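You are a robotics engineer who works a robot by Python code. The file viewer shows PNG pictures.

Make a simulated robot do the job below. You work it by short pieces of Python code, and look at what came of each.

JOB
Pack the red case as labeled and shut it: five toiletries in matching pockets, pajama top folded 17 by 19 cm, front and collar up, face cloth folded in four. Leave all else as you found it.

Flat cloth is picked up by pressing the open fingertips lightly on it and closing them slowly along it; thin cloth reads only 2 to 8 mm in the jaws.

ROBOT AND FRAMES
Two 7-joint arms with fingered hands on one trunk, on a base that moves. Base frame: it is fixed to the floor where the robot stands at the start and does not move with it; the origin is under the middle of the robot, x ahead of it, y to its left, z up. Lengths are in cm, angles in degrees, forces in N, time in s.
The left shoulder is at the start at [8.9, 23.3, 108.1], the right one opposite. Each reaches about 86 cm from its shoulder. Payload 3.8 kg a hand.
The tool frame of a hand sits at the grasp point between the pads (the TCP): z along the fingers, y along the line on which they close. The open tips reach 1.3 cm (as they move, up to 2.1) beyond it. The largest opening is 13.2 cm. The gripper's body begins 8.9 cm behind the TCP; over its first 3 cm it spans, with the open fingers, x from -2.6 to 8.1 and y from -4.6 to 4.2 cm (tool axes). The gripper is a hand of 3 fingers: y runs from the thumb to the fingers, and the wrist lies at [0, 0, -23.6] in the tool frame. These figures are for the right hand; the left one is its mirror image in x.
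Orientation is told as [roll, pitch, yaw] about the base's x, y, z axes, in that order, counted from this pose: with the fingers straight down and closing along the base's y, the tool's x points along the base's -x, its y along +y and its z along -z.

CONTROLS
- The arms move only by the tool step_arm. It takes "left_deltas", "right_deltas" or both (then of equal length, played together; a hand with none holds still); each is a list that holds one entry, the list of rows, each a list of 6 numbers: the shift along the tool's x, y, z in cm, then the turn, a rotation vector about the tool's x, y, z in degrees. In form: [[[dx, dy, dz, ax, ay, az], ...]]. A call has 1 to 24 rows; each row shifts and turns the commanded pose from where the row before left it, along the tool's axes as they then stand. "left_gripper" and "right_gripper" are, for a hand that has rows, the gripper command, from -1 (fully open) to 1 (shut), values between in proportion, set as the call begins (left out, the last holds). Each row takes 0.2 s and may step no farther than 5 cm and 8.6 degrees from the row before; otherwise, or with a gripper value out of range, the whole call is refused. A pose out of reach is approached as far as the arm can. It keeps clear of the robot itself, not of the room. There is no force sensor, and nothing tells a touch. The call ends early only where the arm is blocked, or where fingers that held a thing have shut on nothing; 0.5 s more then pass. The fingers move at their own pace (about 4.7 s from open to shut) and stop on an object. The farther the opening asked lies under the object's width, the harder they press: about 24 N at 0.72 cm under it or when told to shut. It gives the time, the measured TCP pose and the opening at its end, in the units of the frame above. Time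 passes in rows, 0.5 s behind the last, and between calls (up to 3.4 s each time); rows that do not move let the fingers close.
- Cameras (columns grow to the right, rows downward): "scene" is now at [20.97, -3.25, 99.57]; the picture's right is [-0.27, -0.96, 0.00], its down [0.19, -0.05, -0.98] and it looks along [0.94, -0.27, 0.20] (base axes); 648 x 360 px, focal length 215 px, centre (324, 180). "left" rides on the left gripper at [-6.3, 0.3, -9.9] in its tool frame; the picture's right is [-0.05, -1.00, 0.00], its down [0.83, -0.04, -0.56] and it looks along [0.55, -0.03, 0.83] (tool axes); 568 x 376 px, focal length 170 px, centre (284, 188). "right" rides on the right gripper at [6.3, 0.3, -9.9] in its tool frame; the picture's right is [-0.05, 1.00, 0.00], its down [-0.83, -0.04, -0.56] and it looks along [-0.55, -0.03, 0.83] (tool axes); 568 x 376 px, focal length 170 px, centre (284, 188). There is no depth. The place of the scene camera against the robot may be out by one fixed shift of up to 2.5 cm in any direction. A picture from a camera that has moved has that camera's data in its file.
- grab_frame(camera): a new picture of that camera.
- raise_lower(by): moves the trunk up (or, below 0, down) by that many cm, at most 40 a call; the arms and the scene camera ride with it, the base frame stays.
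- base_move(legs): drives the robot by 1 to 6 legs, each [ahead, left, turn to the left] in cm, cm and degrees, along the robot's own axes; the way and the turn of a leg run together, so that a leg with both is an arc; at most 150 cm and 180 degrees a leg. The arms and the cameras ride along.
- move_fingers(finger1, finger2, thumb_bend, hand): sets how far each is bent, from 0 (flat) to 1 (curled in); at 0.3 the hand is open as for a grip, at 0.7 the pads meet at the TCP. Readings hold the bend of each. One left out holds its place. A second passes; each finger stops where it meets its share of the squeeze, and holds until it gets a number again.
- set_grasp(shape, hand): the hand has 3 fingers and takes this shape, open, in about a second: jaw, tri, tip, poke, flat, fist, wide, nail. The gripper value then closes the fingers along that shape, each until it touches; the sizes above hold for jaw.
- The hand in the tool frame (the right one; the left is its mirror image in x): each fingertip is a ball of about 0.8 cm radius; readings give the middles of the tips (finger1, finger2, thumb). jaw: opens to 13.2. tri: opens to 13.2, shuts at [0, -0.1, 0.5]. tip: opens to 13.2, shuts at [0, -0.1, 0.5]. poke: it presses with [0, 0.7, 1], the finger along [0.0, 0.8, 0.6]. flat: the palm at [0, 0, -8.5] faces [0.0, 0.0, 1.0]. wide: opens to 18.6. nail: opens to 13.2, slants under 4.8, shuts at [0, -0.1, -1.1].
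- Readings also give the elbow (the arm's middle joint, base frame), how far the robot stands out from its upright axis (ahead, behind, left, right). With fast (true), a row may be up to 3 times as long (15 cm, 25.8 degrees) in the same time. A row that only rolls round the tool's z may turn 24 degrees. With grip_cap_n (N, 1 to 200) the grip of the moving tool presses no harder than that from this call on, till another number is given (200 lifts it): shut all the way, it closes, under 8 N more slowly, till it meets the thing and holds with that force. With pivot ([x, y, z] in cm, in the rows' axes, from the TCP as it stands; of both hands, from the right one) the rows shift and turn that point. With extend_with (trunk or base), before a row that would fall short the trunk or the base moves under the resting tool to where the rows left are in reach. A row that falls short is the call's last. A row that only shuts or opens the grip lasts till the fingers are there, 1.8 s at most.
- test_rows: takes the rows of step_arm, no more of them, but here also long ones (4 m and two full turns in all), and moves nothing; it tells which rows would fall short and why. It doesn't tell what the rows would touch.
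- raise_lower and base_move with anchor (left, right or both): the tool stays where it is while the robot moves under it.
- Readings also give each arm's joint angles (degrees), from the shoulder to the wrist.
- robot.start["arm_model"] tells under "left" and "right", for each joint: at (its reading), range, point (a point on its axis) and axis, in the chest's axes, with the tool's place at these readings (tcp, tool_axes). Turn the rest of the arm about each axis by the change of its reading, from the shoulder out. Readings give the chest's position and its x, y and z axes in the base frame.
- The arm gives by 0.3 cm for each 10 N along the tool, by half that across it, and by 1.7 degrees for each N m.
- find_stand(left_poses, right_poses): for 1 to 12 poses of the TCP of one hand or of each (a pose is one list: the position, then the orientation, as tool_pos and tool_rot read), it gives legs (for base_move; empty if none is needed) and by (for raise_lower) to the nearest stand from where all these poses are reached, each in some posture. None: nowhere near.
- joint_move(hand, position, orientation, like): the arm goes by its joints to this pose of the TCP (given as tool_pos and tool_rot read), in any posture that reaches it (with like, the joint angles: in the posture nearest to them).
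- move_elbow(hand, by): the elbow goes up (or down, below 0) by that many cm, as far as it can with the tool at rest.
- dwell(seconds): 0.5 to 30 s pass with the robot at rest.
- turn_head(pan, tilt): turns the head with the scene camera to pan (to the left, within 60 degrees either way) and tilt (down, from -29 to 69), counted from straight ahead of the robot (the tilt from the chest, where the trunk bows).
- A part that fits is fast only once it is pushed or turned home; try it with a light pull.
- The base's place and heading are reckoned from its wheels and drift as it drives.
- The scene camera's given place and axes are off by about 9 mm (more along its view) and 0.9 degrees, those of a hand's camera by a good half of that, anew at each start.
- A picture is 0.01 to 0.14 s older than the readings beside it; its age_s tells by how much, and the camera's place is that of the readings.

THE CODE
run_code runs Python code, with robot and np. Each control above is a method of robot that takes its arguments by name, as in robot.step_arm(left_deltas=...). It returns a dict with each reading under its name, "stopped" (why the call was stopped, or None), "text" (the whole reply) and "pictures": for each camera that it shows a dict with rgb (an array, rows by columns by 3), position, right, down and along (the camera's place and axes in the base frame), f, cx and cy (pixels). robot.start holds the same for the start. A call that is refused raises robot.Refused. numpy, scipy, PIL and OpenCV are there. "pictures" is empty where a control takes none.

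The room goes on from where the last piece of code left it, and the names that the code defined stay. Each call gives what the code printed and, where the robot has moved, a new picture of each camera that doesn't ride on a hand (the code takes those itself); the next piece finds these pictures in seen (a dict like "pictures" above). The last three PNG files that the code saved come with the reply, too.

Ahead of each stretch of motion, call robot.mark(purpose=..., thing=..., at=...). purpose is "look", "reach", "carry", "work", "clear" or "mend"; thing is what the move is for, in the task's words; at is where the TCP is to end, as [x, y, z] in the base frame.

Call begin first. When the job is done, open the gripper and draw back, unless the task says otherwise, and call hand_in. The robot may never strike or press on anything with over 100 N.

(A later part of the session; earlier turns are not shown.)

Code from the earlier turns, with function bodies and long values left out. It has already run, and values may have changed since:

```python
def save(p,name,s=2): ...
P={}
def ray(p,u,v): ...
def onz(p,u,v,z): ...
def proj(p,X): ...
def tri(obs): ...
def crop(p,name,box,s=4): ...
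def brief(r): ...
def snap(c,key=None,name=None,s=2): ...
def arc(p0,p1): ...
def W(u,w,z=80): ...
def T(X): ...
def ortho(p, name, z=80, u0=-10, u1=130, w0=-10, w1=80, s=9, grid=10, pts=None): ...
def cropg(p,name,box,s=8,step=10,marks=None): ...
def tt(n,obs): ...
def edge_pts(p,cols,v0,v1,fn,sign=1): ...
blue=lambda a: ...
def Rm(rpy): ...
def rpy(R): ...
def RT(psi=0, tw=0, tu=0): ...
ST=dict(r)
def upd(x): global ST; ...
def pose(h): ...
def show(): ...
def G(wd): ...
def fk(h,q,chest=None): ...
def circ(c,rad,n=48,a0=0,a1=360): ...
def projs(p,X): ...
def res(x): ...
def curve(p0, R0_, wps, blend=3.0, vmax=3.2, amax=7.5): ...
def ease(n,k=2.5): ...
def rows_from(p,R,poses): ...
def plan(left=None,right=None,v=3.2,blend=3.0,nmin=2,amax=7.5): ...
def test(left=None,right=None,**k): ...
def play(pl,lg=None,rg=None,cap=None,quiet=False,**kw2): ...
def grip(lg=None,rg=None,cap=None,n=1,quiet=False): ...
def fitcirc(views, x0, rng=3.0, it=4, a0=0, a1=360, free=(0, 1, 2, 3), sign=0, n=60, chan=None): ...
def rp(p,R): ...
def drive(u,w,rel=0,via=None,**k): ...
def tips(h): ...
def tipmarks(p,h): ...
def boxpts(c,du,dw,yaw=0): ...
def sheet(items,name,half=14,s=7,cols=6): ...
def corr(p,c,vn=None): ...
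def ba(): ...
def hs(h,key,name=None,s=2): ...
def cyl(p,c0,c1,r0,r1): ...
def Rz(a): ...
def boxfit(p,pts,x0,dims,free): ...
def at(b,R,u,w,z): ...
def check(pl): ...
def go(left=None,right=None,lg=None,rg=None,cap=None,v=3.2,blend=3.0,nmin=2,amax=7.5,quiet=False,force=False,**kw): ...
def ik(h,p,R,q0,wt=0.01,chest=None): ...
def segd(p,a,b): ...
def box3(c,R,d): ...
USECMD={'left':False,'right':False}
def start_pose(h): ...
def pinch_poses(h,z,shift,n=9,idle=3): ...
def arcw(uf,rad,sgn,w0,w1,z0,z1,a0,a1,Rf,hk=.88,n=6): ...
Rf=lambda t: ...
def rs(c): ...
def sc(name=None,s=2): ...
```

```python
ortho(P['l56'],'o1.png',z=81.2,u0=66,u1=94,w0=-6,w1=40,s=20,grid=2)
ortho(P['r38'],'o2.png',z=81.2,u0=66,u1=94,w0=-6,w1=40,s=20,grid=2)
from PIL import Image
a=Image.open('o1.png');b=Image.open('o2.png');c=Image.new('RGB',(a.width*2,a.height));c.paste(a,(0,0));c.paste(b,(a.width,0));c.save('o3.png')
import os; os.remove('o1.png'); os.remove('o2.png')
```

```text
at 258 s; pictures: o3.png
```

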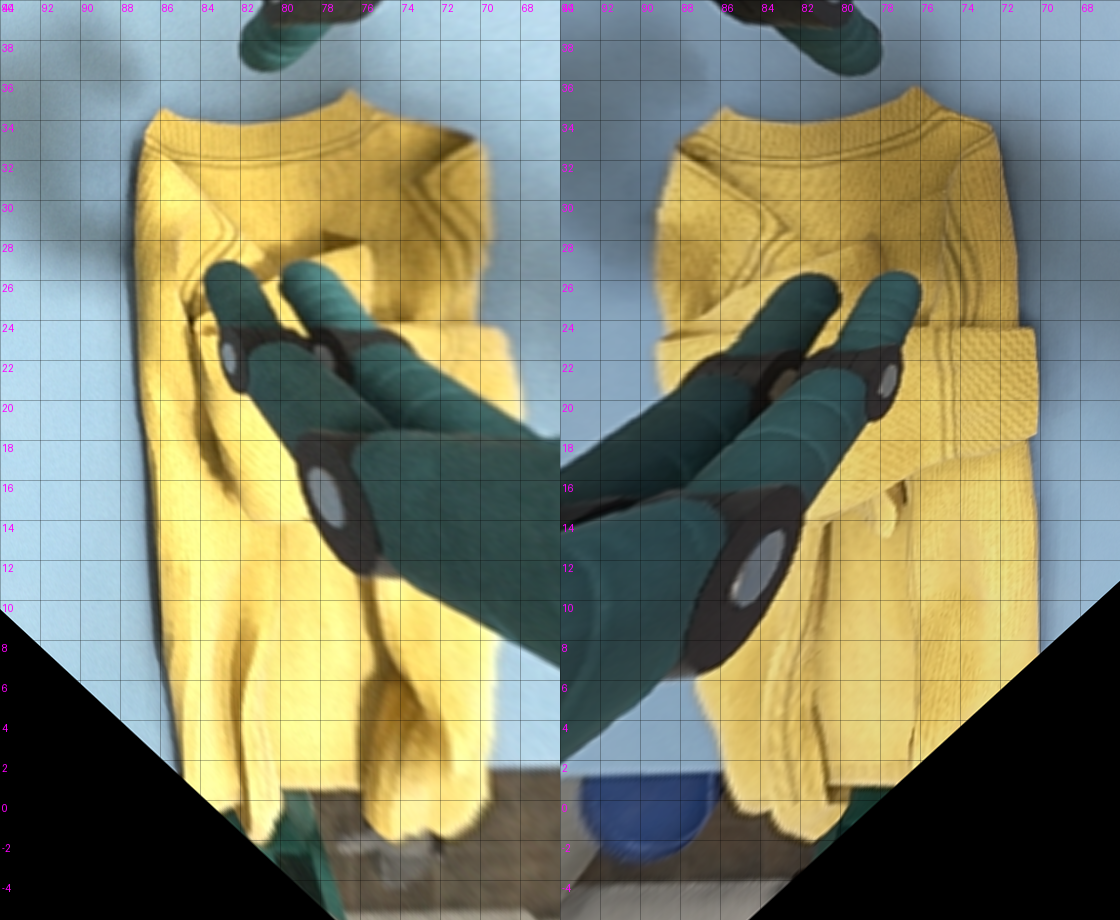

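```python
RL=RT(90,tw=-3,tu=-3); RR=RT(90,tw=-3,tu=3)
print(T(W(0,0,0)+RL[:,1])-T(W(0,0,0)), T(W(0,0,0)+RR[:,1])-T(W(0,0,0)))
go(left=[(W(85.0,31.2,81.75),RL)], right=[(W(74.0,31.2,81.75),RR)],lg=5.0,rg=5.0,v=1.8)
USECMD['left']=USECMD['right']=True
l=hs('left','l57','l_a.png'); r=hs('right','r39','r_a.png')
```

```text
[ 0.   -1.    0.05] [-0.   -1.    0.05]
left rows 7 err(uwz) [-0.01  0.    0.4 ]
right rows 7 err(uwz) [-0.01 -0.02  0.39]
left [84.99 31.2  82.15] rot 2.6 3.0 psi 90.4 grip 4.96 tips z [0.51, 0.45, 0.35] q [112.7, 41.3, -78.7, 72.5, -83.6, 84.6, 55.7] elb [109.06  13.12 107.8 ]
right [73.99 31.18 82.14] rot 2.9 -3.0 psi 89.8 grip 4.93 tips z [0.5, 0.53, 0.33] q [117.0, 41.0, -86.3, 71.7, -77.8, 80.5, 54.9] elb [ 50.1   13.28 109.8 ]
base [ 79.35 -27.27] -0.1 chest [ 79.16 -23.29 106.85] [-36.9, 11.2] t 260.2 stopped None
at 260 s; pictures: scene, l_a.png, r_a.png
```

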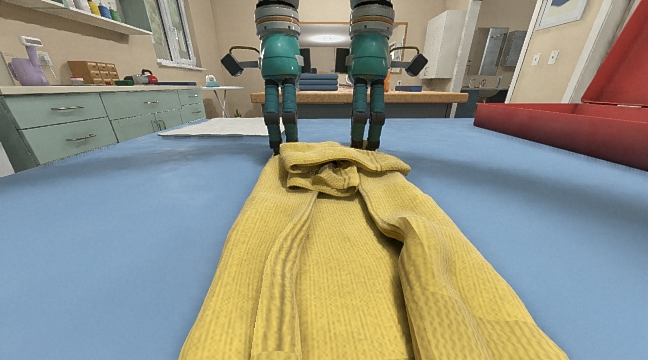

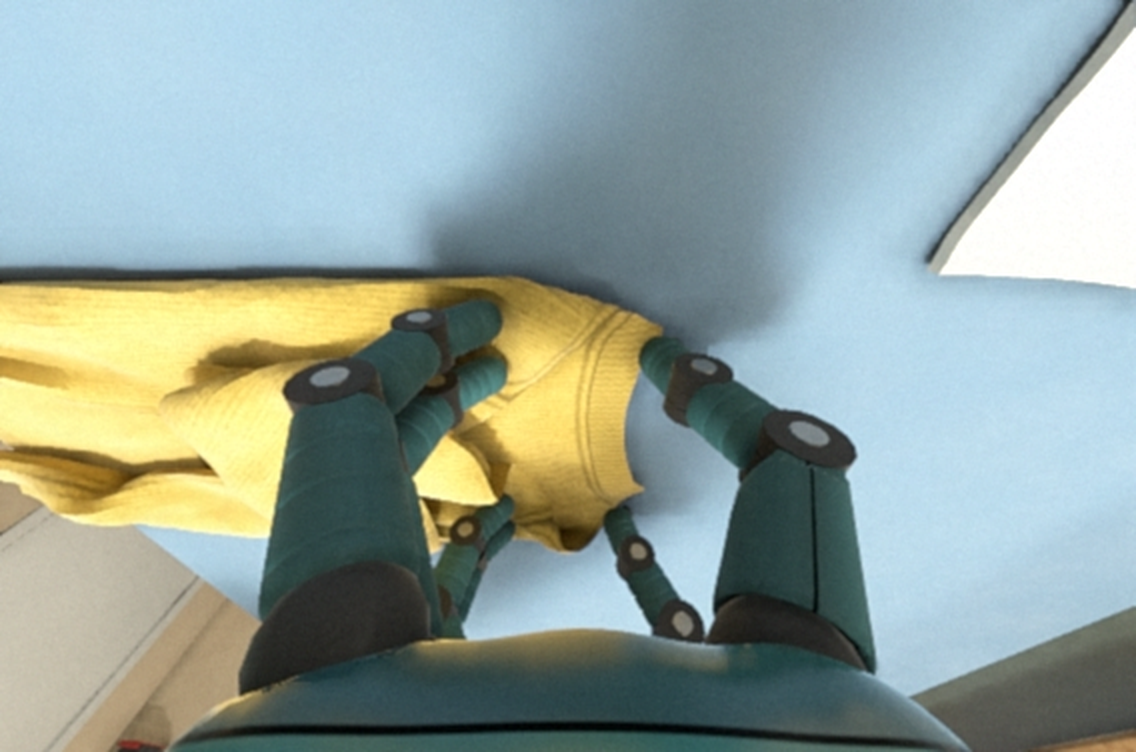

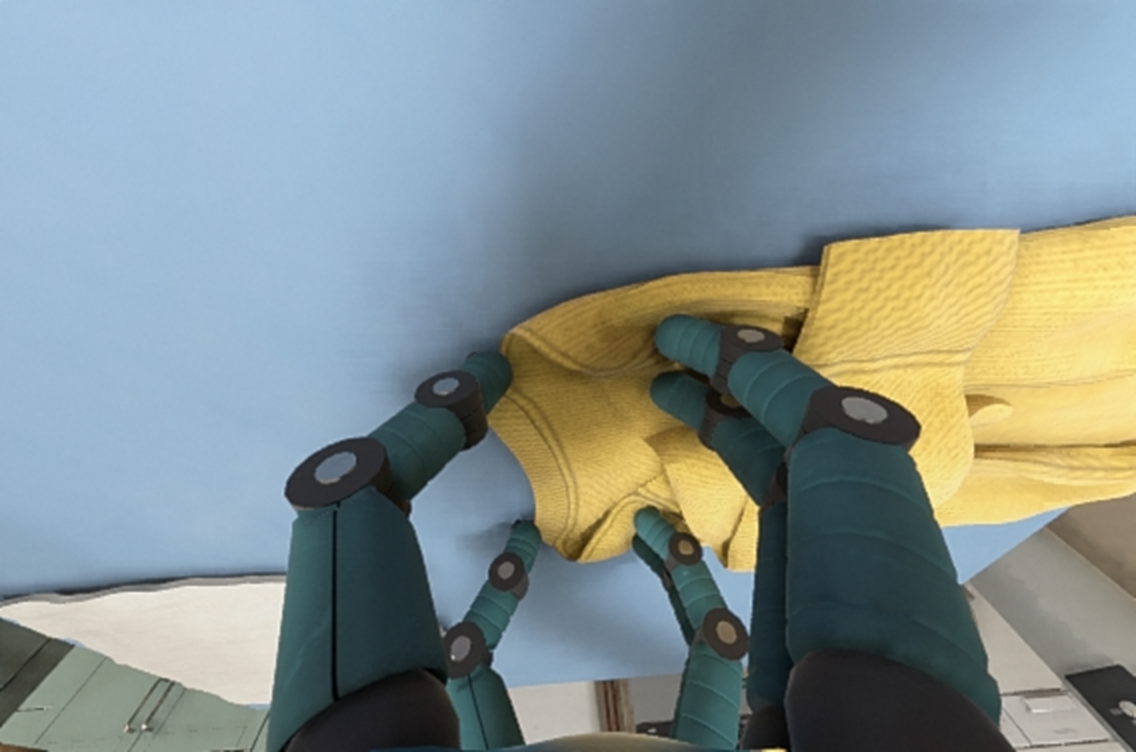

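```python
def gap(h):
    f=np.array(ST[h+'_fingertips']); return np.round([f[0][1]-f[2][1],f[1][1]-f[2][1]],2)
robot.mark(purpose='work',thing='pajama top',at=W(85,29.4,81.8).tolist())
play({'left':pinch_poses('left',81.75,1.8,n=8,idle=4),'right':pinch_poses('right',81.75,1.8,n=8,idle=4)},lg=0,rg=0,cap=20)
print(gap('left'),gap('right'),ST['left_fingertips'],ST['right_fingertips'])
l=hs('left','l58','l_a.png'); r=hs('right','r40','r_a.png')
```

```text
left rows 12 err(uwz) [-0.11 -0.03  0.45]
right rows 12 err(uwz) [ 0.07 -0.04  0.47]
left [84.89 29.37 82.2 ] rot 2.7 3.1 psi 90.4 grip 0.0 tips z [0.56, 0.64, 0.4] q [112.3, 43.3, -78.6, 78.3, -83.7, 84.2, 59.3] elb [110.24  12.91 107.89]
right [74.07 29.36 82.22] rot 3.1 -3.1 psi 89.9 grip 0.28 tips z [0.41, 0.63, 0.43] q [117.0, 43.0, -86.3, 77.4, -78.1, 79.9, 58.4] elb [ 49.06  13.13 110.01]
base [ 79.35 -27.27] -0.1 chest [ 79.17 -23.33 106.83] [-36.9, 11.2] t 263.0 stopped None
[1.81 1.76] [2.11 1.96] [[-1.28, 1.18, 0.56], [1.18, 1.13, 0.64], [0.03, -0.63, 0.4]] [[1.21, 1.07, 0.41], [-1.23, 0.92, 0.63], [0.04, -1.04, 0.43]]
at 263 s; pictures: scene, l_a.png, r_a.png
```

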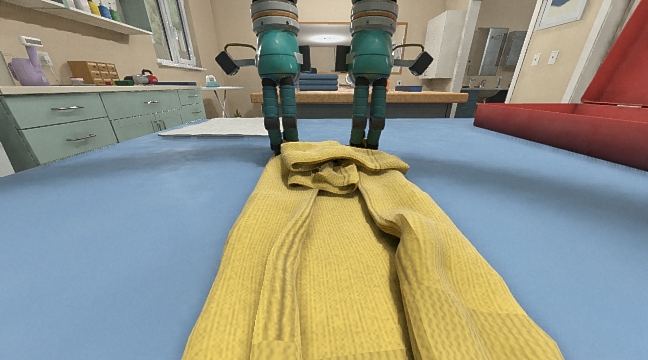

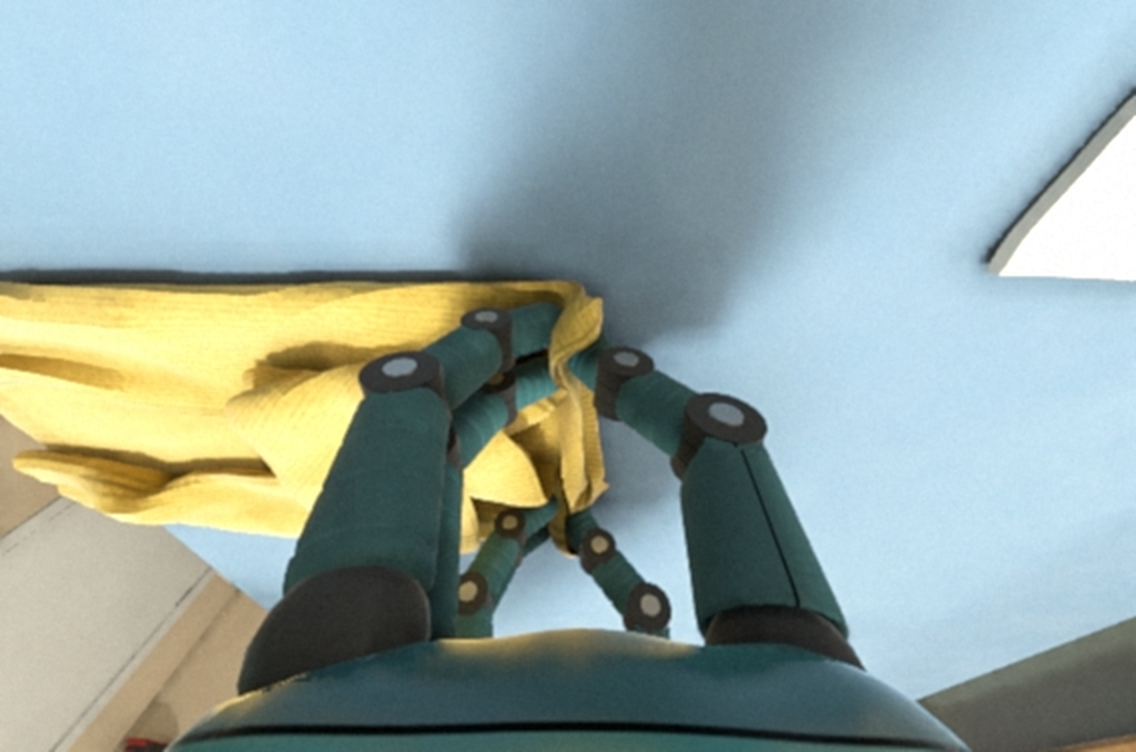

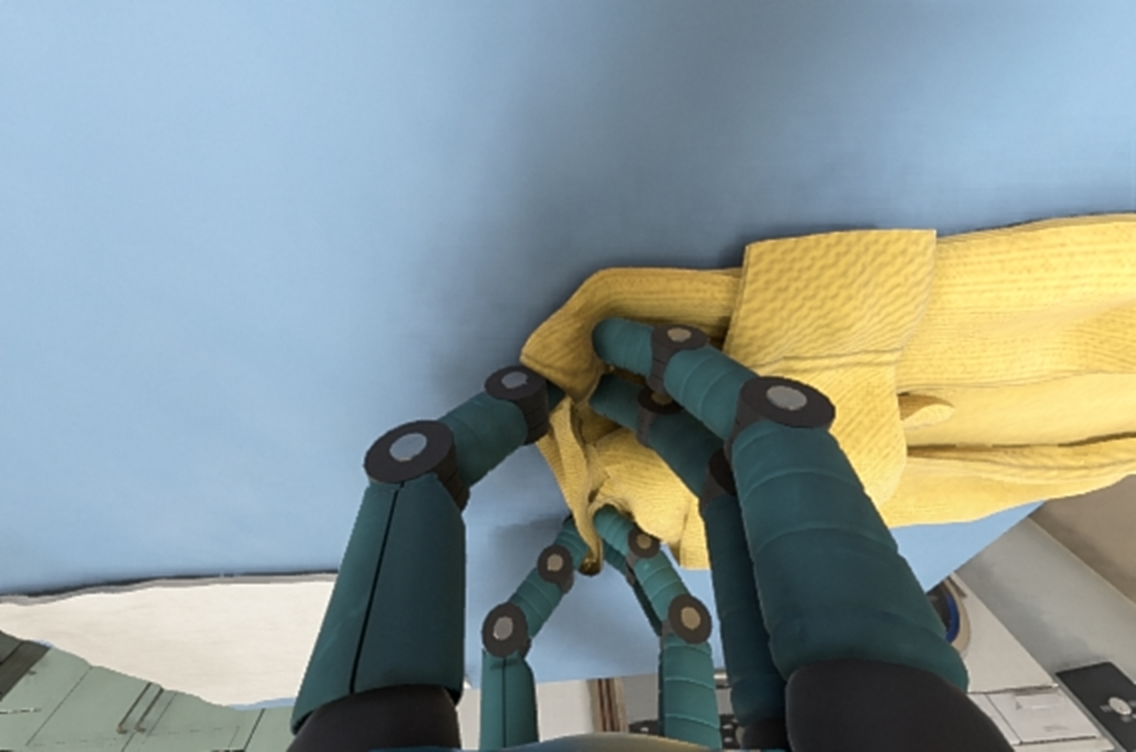

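```python
robot.mark(purpose='work',thing='pajama top',at=W(85.1,16.3,94.5).tolist())
RL=RT(90,tw=5,tu=-3); RR=RT(90,tw=5,tu=3)
go(left=[(W(85.0,28.2,84.5),RT(90,tw=-2,tu=-3)),(W(85.1,16.3,94.5),RL)], right=[(W(74.0,28.2,84.5),RT(90,tw=-2,tu=3)),(W(73.9,16.3,94.5),RR)],v=1.8,cap=20)
USECMD['left']=USECMD['right']=False
print(gap('left'),gap('right'))
l=hs('left','l59','l_a.png'); r=hs('right','r41','r_a.png'); p=sc('s_a.png')
```

```text
left rows 13 err(uwz) [-0.07 -0.07 -0.07]
right rows 13 err(uwz) [0.07 0.01 0.17]
left [85.03 16.23 94.43] rot -5.2 3.0 psi 90.1 grip 0.0 tips z [0.56, 0.59, 0.4] q [123.7, 57.3, -71.8, 116.1, -78.5, 89.1, 87.4] elb [115.85   9.81 115.78]
right [73.97 16.31 94.67] rot -4.8 -2.8 psi 90.1 grip 0.25 tips z [0.43, 0.54, 0.43] q [130.9, 57.5, -80.4, 115.1, -74.9, 83.7, 86.0] elb [ 43.3    9.24 118.93]
base [ 79.34 -27.26] -0.1 chest [ 79.15 -23.21 106.77] [-36.9, 11.2] t 266.4 stopped None
[1.59 1.61] [1.98 1.77]
at 267 s; pictures: scene, l_a.png, r_a.png, s_a.png
```

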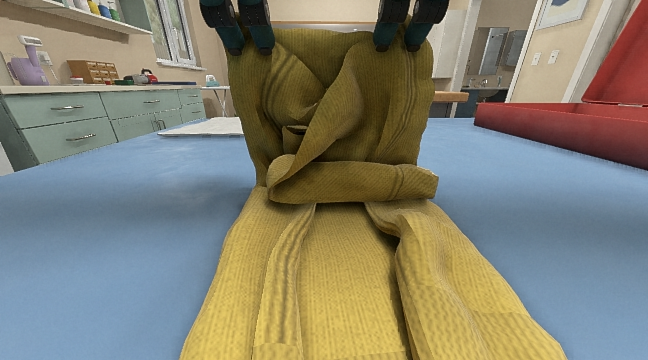

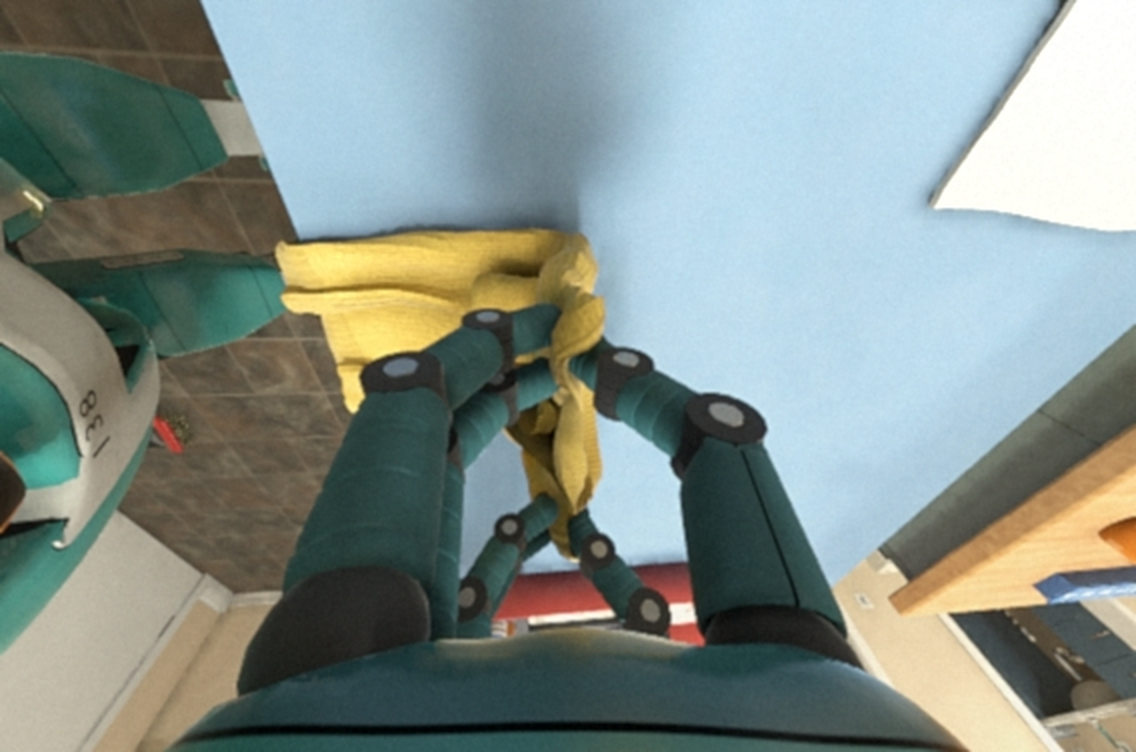

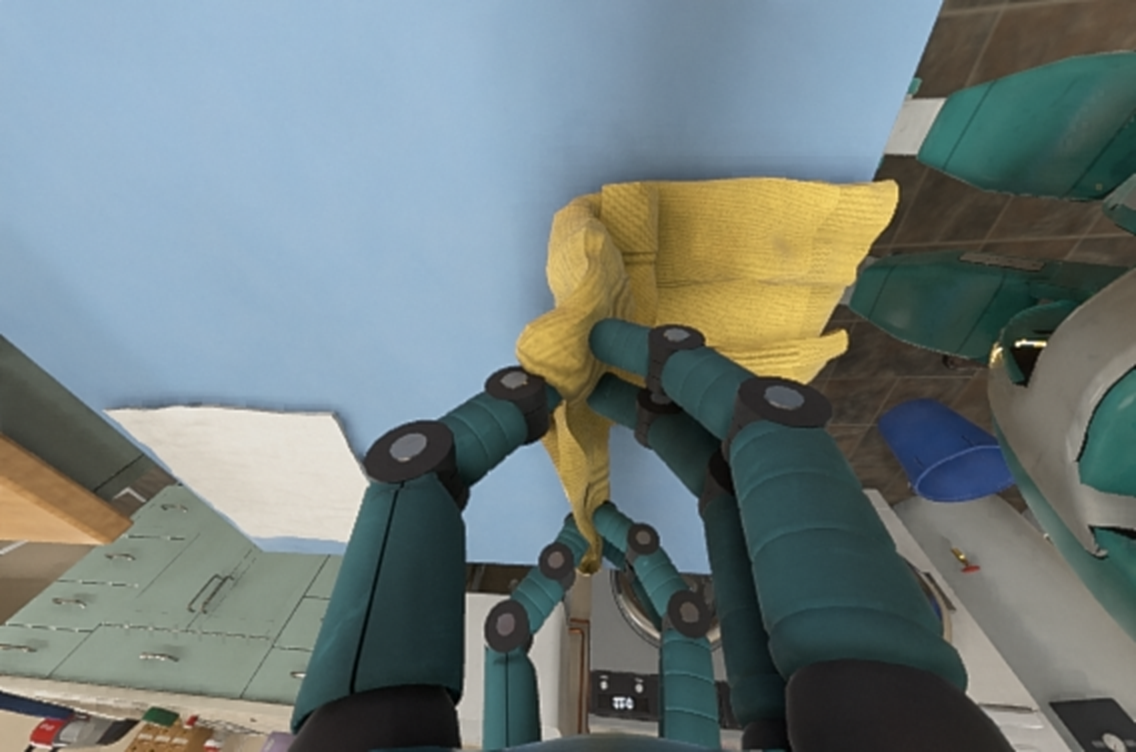

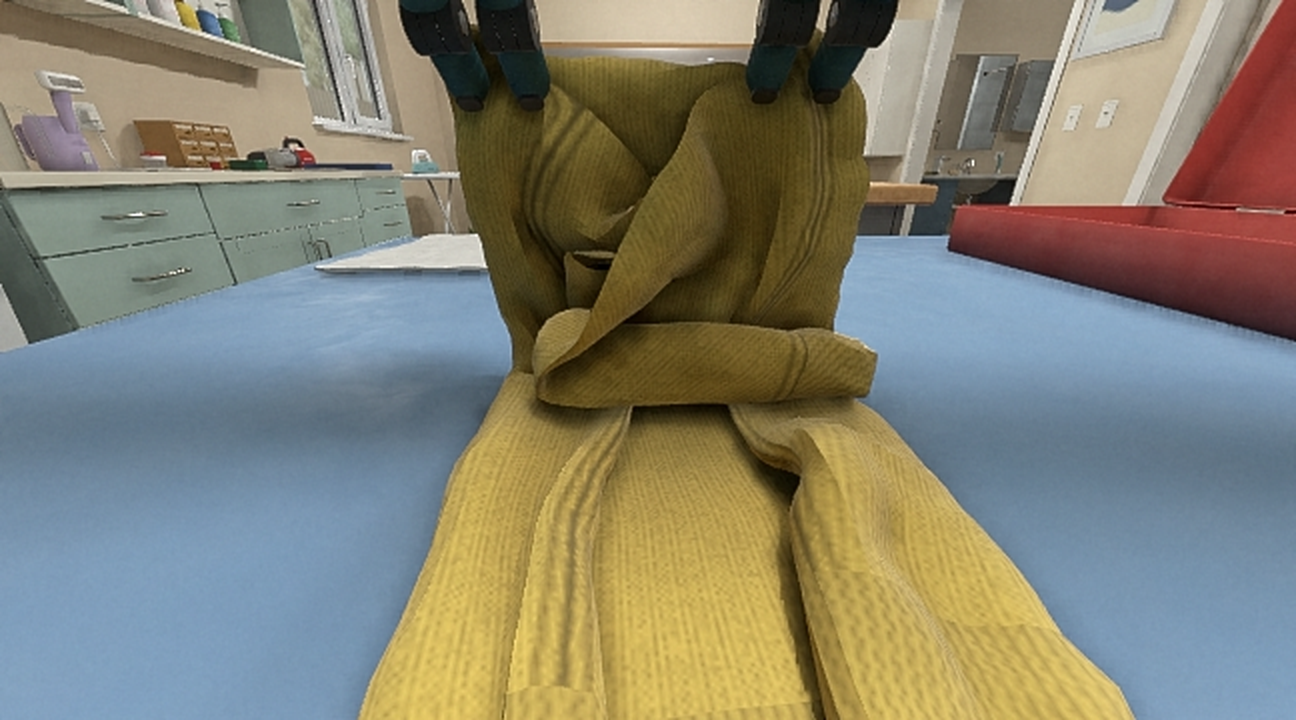

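```python
robot.mark(purpose='work',thing='pajama top',at=pose('left')[0].tolist())
x=drive(79.35,-49,0,anchor='both')
print(gap('left'),gap('right'))
l=hs('left','l60','l_a.png'); r=hs('right','r42','r_a.png'); p=sc('s_a.png')
```

```text
left [85.34 16.02 94.41] rot -5.2 3.2 psi 90.4 grip 0.0 tips z [0.56, 0.59, 0.4] q [123.9, 37.2, -74.8, 55.1, -84.7, 91.9, 45.7] elb [105.53  -9.01 113.5 ]
right [74.36 16.15 94.59] rot -4.6 -3.1 psi 90.5 grip 0.25 tips z [0.43, 0.54, 0.43] q [127.1, 36.6, -81.6, 53.0, -78.7, 89.5, 44.4] elb [ 54.32  -8.79 114.9 ]
base [ 79.11 -49.93] 0.5 chest [ 79.24 -45.17 106.77] [-36.9, 11.3] t 271.7 stopped None
[1.59 1.61] [1.98 1.77]
at 274 s; pictures: scene, l_a.png, r_a.png, s_a.png
```

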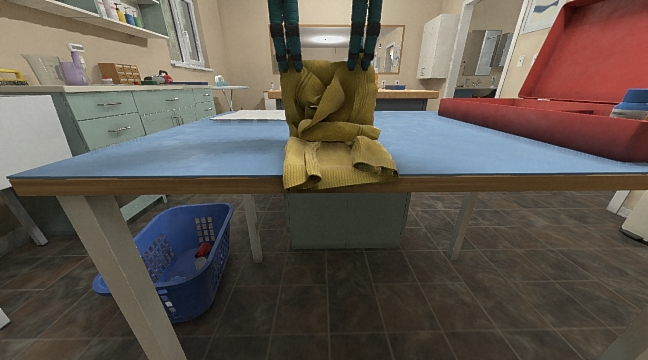

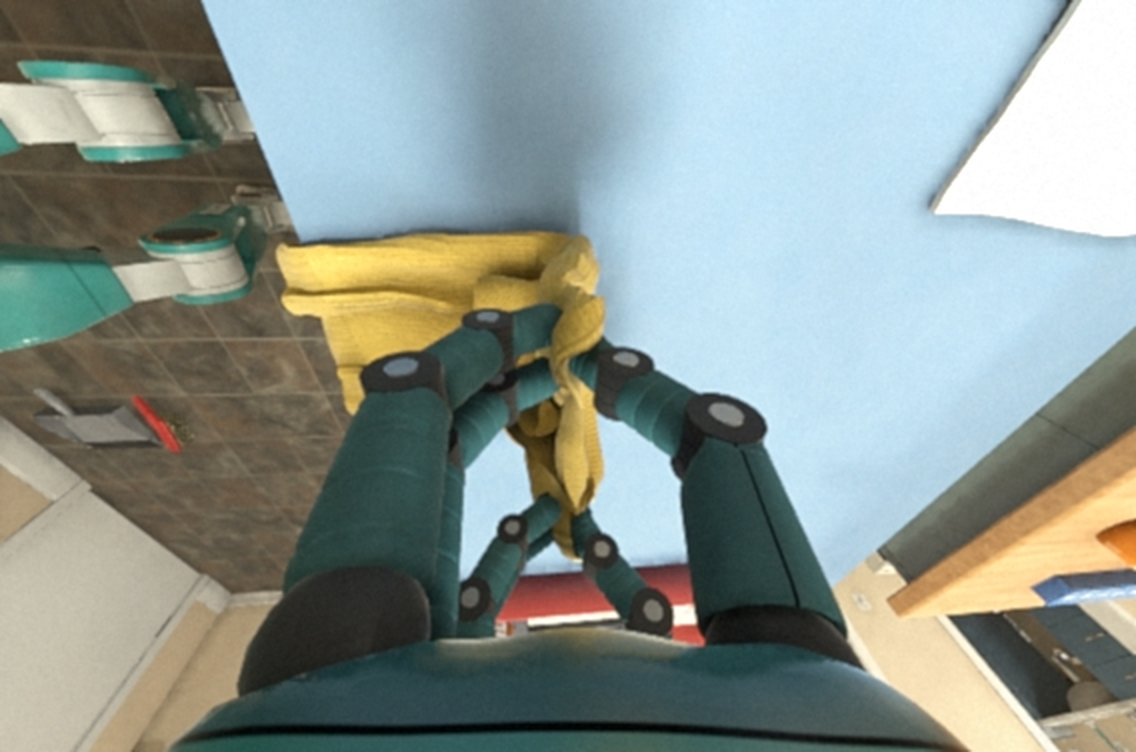

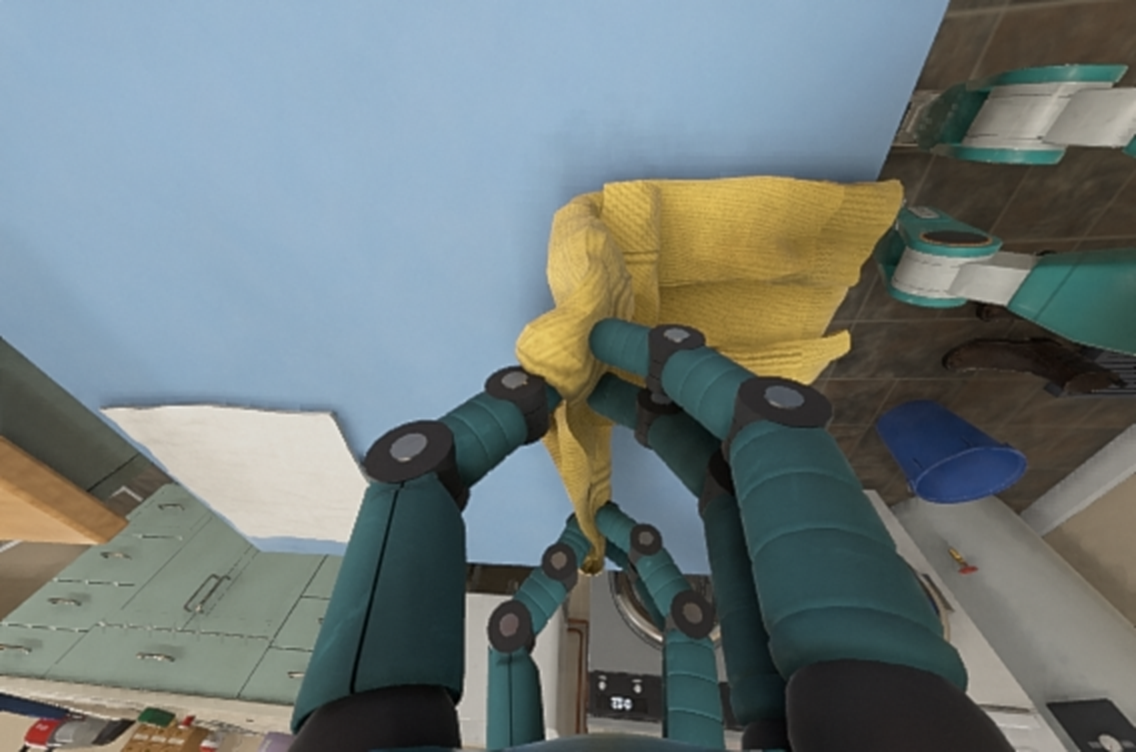

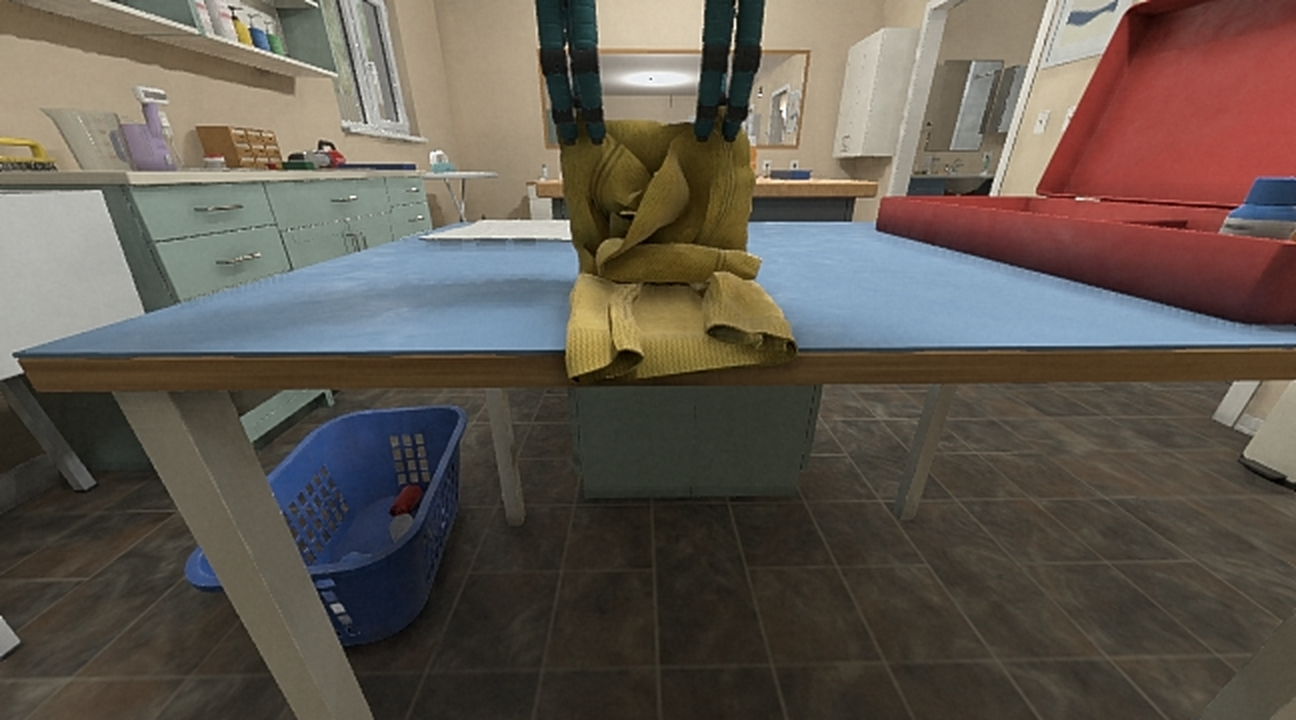

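```python
PS=p
cropg(P['l60'],'c1.png',(120,100,320,230),5)
cropg(P['r42'],'c2.png',(270,75,470,205),5)
cropg(PS,'c3.png',(260,50,420,210),6)
```

```text
at 274 s; pictures: c1.png, c2.png, c3.png
```

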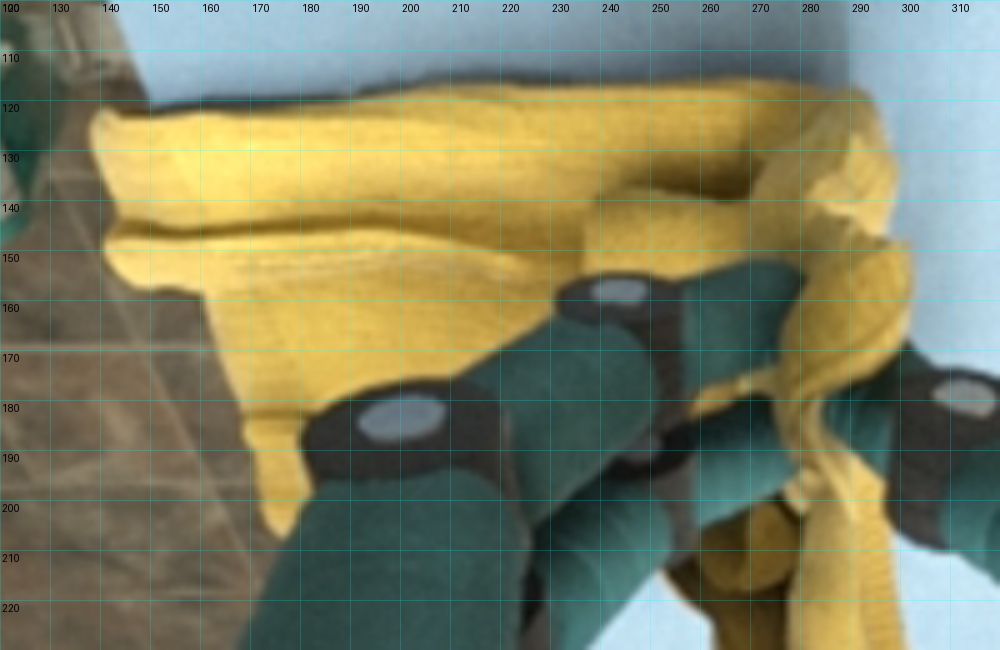

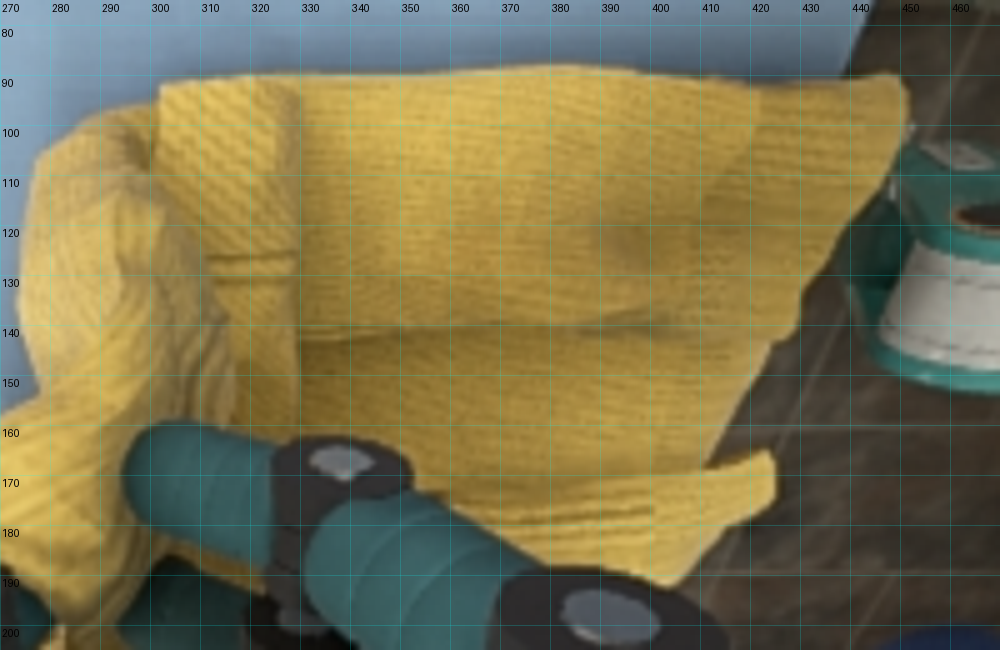

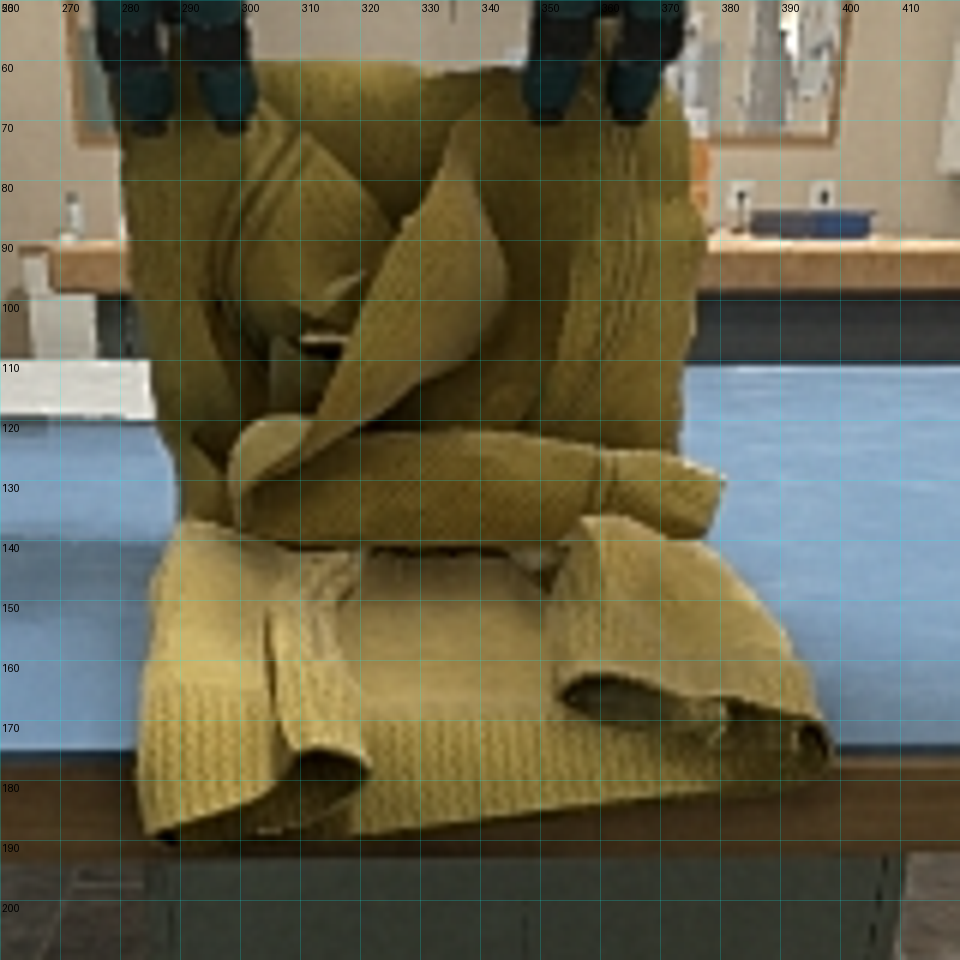

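```python
L_,R_=P['l60'],P['r42']
tt('hem right corner',[(R_,450,92),(PS,398,175)])
tt('hem left corner',[(L_,140,123),(PS,285,189)])
tt('left flap tip',[(L_,141,150),(R_,424,166),(PS,316,175)])
tt('hem centre',[(L_,164,170),(PS,335,187)])
tt('cuff',[(R_,302,92),(PS,380,129)])
print('edge L',T(onz(L_,149,120,80.55)),T(onz(L_,143,102,80.55)),'edge R',T(onz(R_,439,88,80.55)),T(onz(R_,445,75,80.55)))
print('edge S',T(onz(PS,270,175,80.55)),T(onz(PS,410,174,80.55)))
print('fold L',T(onz(L_,292,118,82)),'R',T(onz(R_,292,97,82)))
print('sides',T(onz(L_,210,116,81.3)),T(onz(L_,265,116,81.3)),T(onz(R_,330,90,81.3)),T(onz(R_,380,88,81.3)))
```

```text
hem right corner [70.91 -1.12 80.72] [2.1, 1.4]
hem left corner [84.45 -2.46 79.24] [1.5, 1.4]
left flap tip [80.86 -2.47 80.85] [3.1, 2.6, 1.9]
hem centre [77.9  -1.56 79.51] [4.6, 5.7]
cuff [69.75 15.36 83.58] [3.6, 1.8]
edge L [85.12 -0.32 80.55] [87.21 -0.2  80.55] edge R [70.65  0.18 80.55] [69.44  0.14 80.55]
edge S [86.57 -1.35 80.55] [68.92 -0.31 80.55]
fold L [86.53 17.81 82.  ] R [70.76 16.6  82.  ]
sides [86.14  7.54 81.3 ] [86.44 14.39 81.3 ] [70.3  12.27 81.3 ] [70.31  6.82 81.3 ]
at 274 s; pictures: none, as the robot has not moved
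```

```python
robot.mark(purpose='work',thing='pajama top',at=W(84,1.5,84.3).tolist())
RL=RT(90,tw=20,tu=-3); RR=RT(90,tw=20,tu=3)
go(left=[(W(83.9,1.8,84.3),RL)], right=[(W(72.9,1.9,84.3),RR)],v=1.8,cap=20)
print(gap('left'),gap('right'))
l=hs('left','l61','l_a.png'); r=hs('right','r43','r_a.png'); PS=sc('s_a.png')
```

```text
left rows 13 err(uwz) [-0.01 -0.05  0.02]
right rows 13 err(uwz) [-0.01 -0.02  0.01]
left [83.89  1.75 84.32] rot -19.9 3.0 psi 89.5 grip 0.0 tips z [0.56, 0.59, 0.48] q [113.5, 51.5, -79.8, 114.2, -107.9, 79.9, 90.1] elb [114.47 -10.59 109.8 ]
right [72.89  1.88 84.31] rot -19.7 -3.0 psi 90.5 grip 0.28 tips z [0.43, 0.54, 0.43] q [119.5, 56.1, -88.2, 116.4, -105.1, 73.3, 91.1] elb [ 42.86 -11.19 113.01]
base [ 79.11 -49.93] 0.5 chest [ 79.24 -45.23 106.83] [-36.9, 11.3] t 277.2 stopped None
[1.58 1.6 ] [1.93 1.77]
at 279 s; pictures: scene, l_a.png, r_a.png, s_a.png
```

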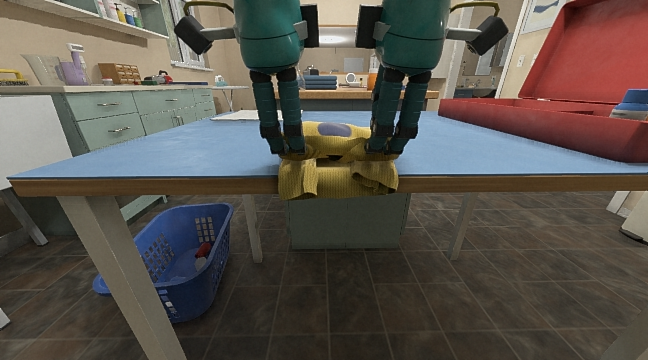

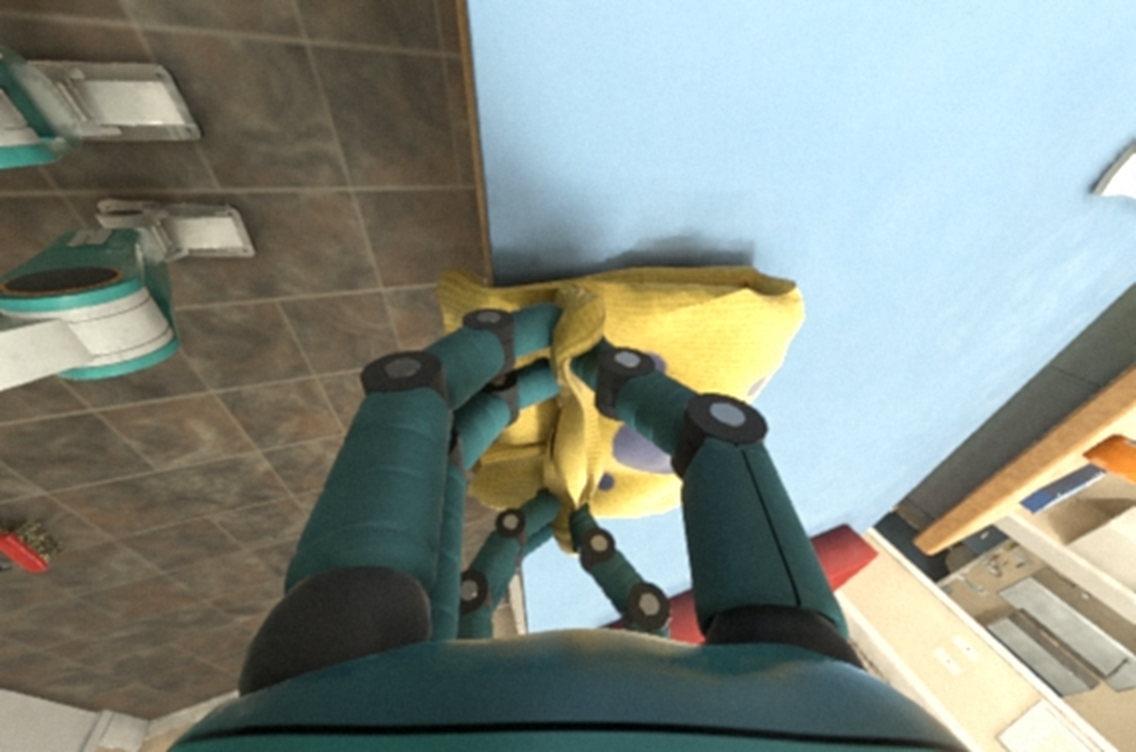

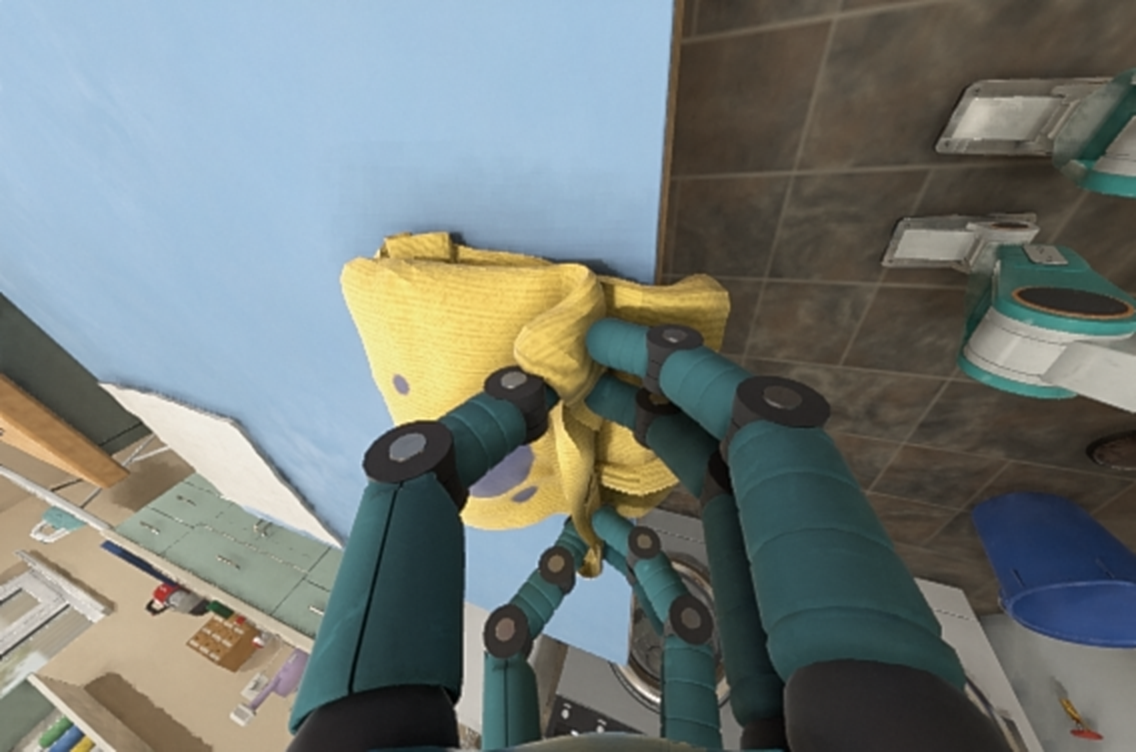

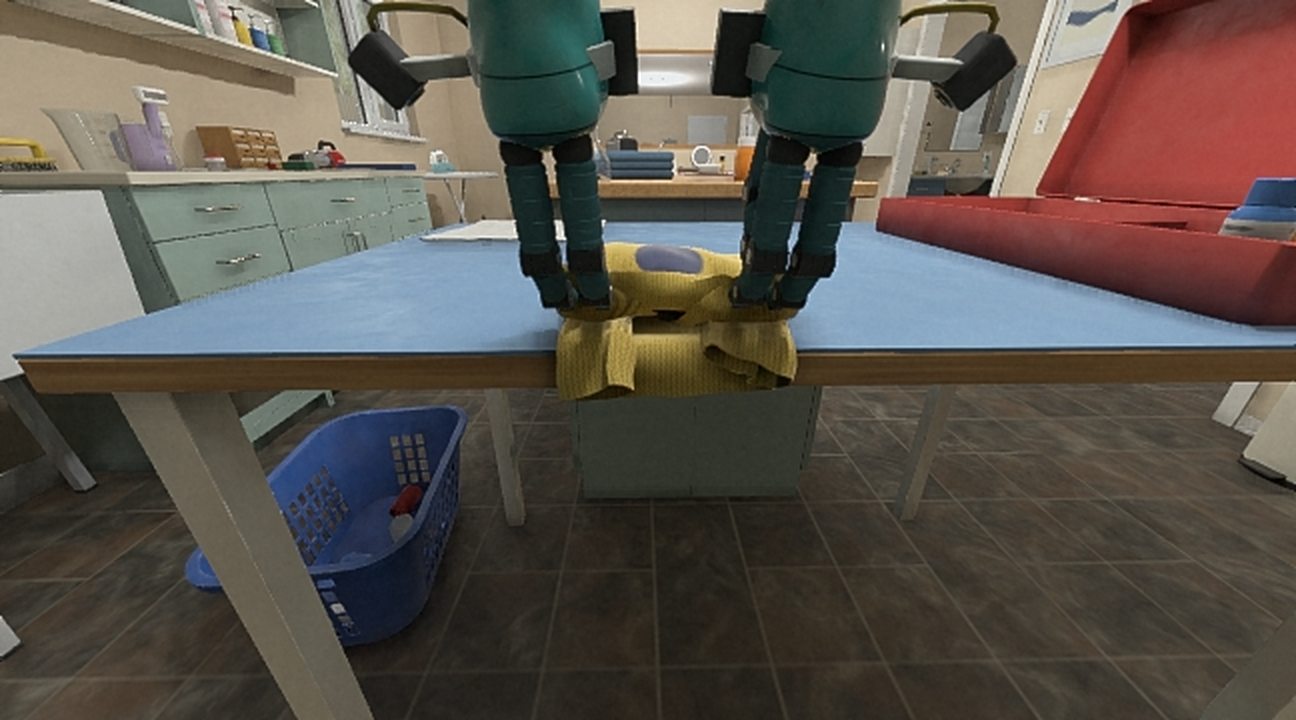

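```python
show()
L_,R_=P['l61'],P['r43']
cropg(L_,'c1.png',(205,120,415,275),5)
cropg(R_,'c2.png',(160,105,380,275),5)
cropg(PS,'c3.png',(265,105,415,215),7)
```

```text
left [83.89  1.75 84.32] rot -19.9 3.0 psi 89.5 grip 0.0 tips z [0.56, 0.59, 0.48] q [113.5, 51.5, -79.8, 114.2, -107.9, 79.9, 90.1] elb [114.47 -10.59 109.8 ]
right [72.89  1.88 84.31] rot -19.7 -3.0 psi 90.5 grip 0.28 tips z [0.43, 0.54, 0.43] q [119.5, 56.1, -88.2, 116.4, -105.1, 73.3, 91.1] elb [ 42.86 -11.19 113.01]
base [ 79.11 -49.93] 0.5 chest [ 79.24 -45.23 106.83] [-36.9, 11.3] t 277.2 stopped None
at 279 s; pictures: c1.png, c2.png, c3.png
```

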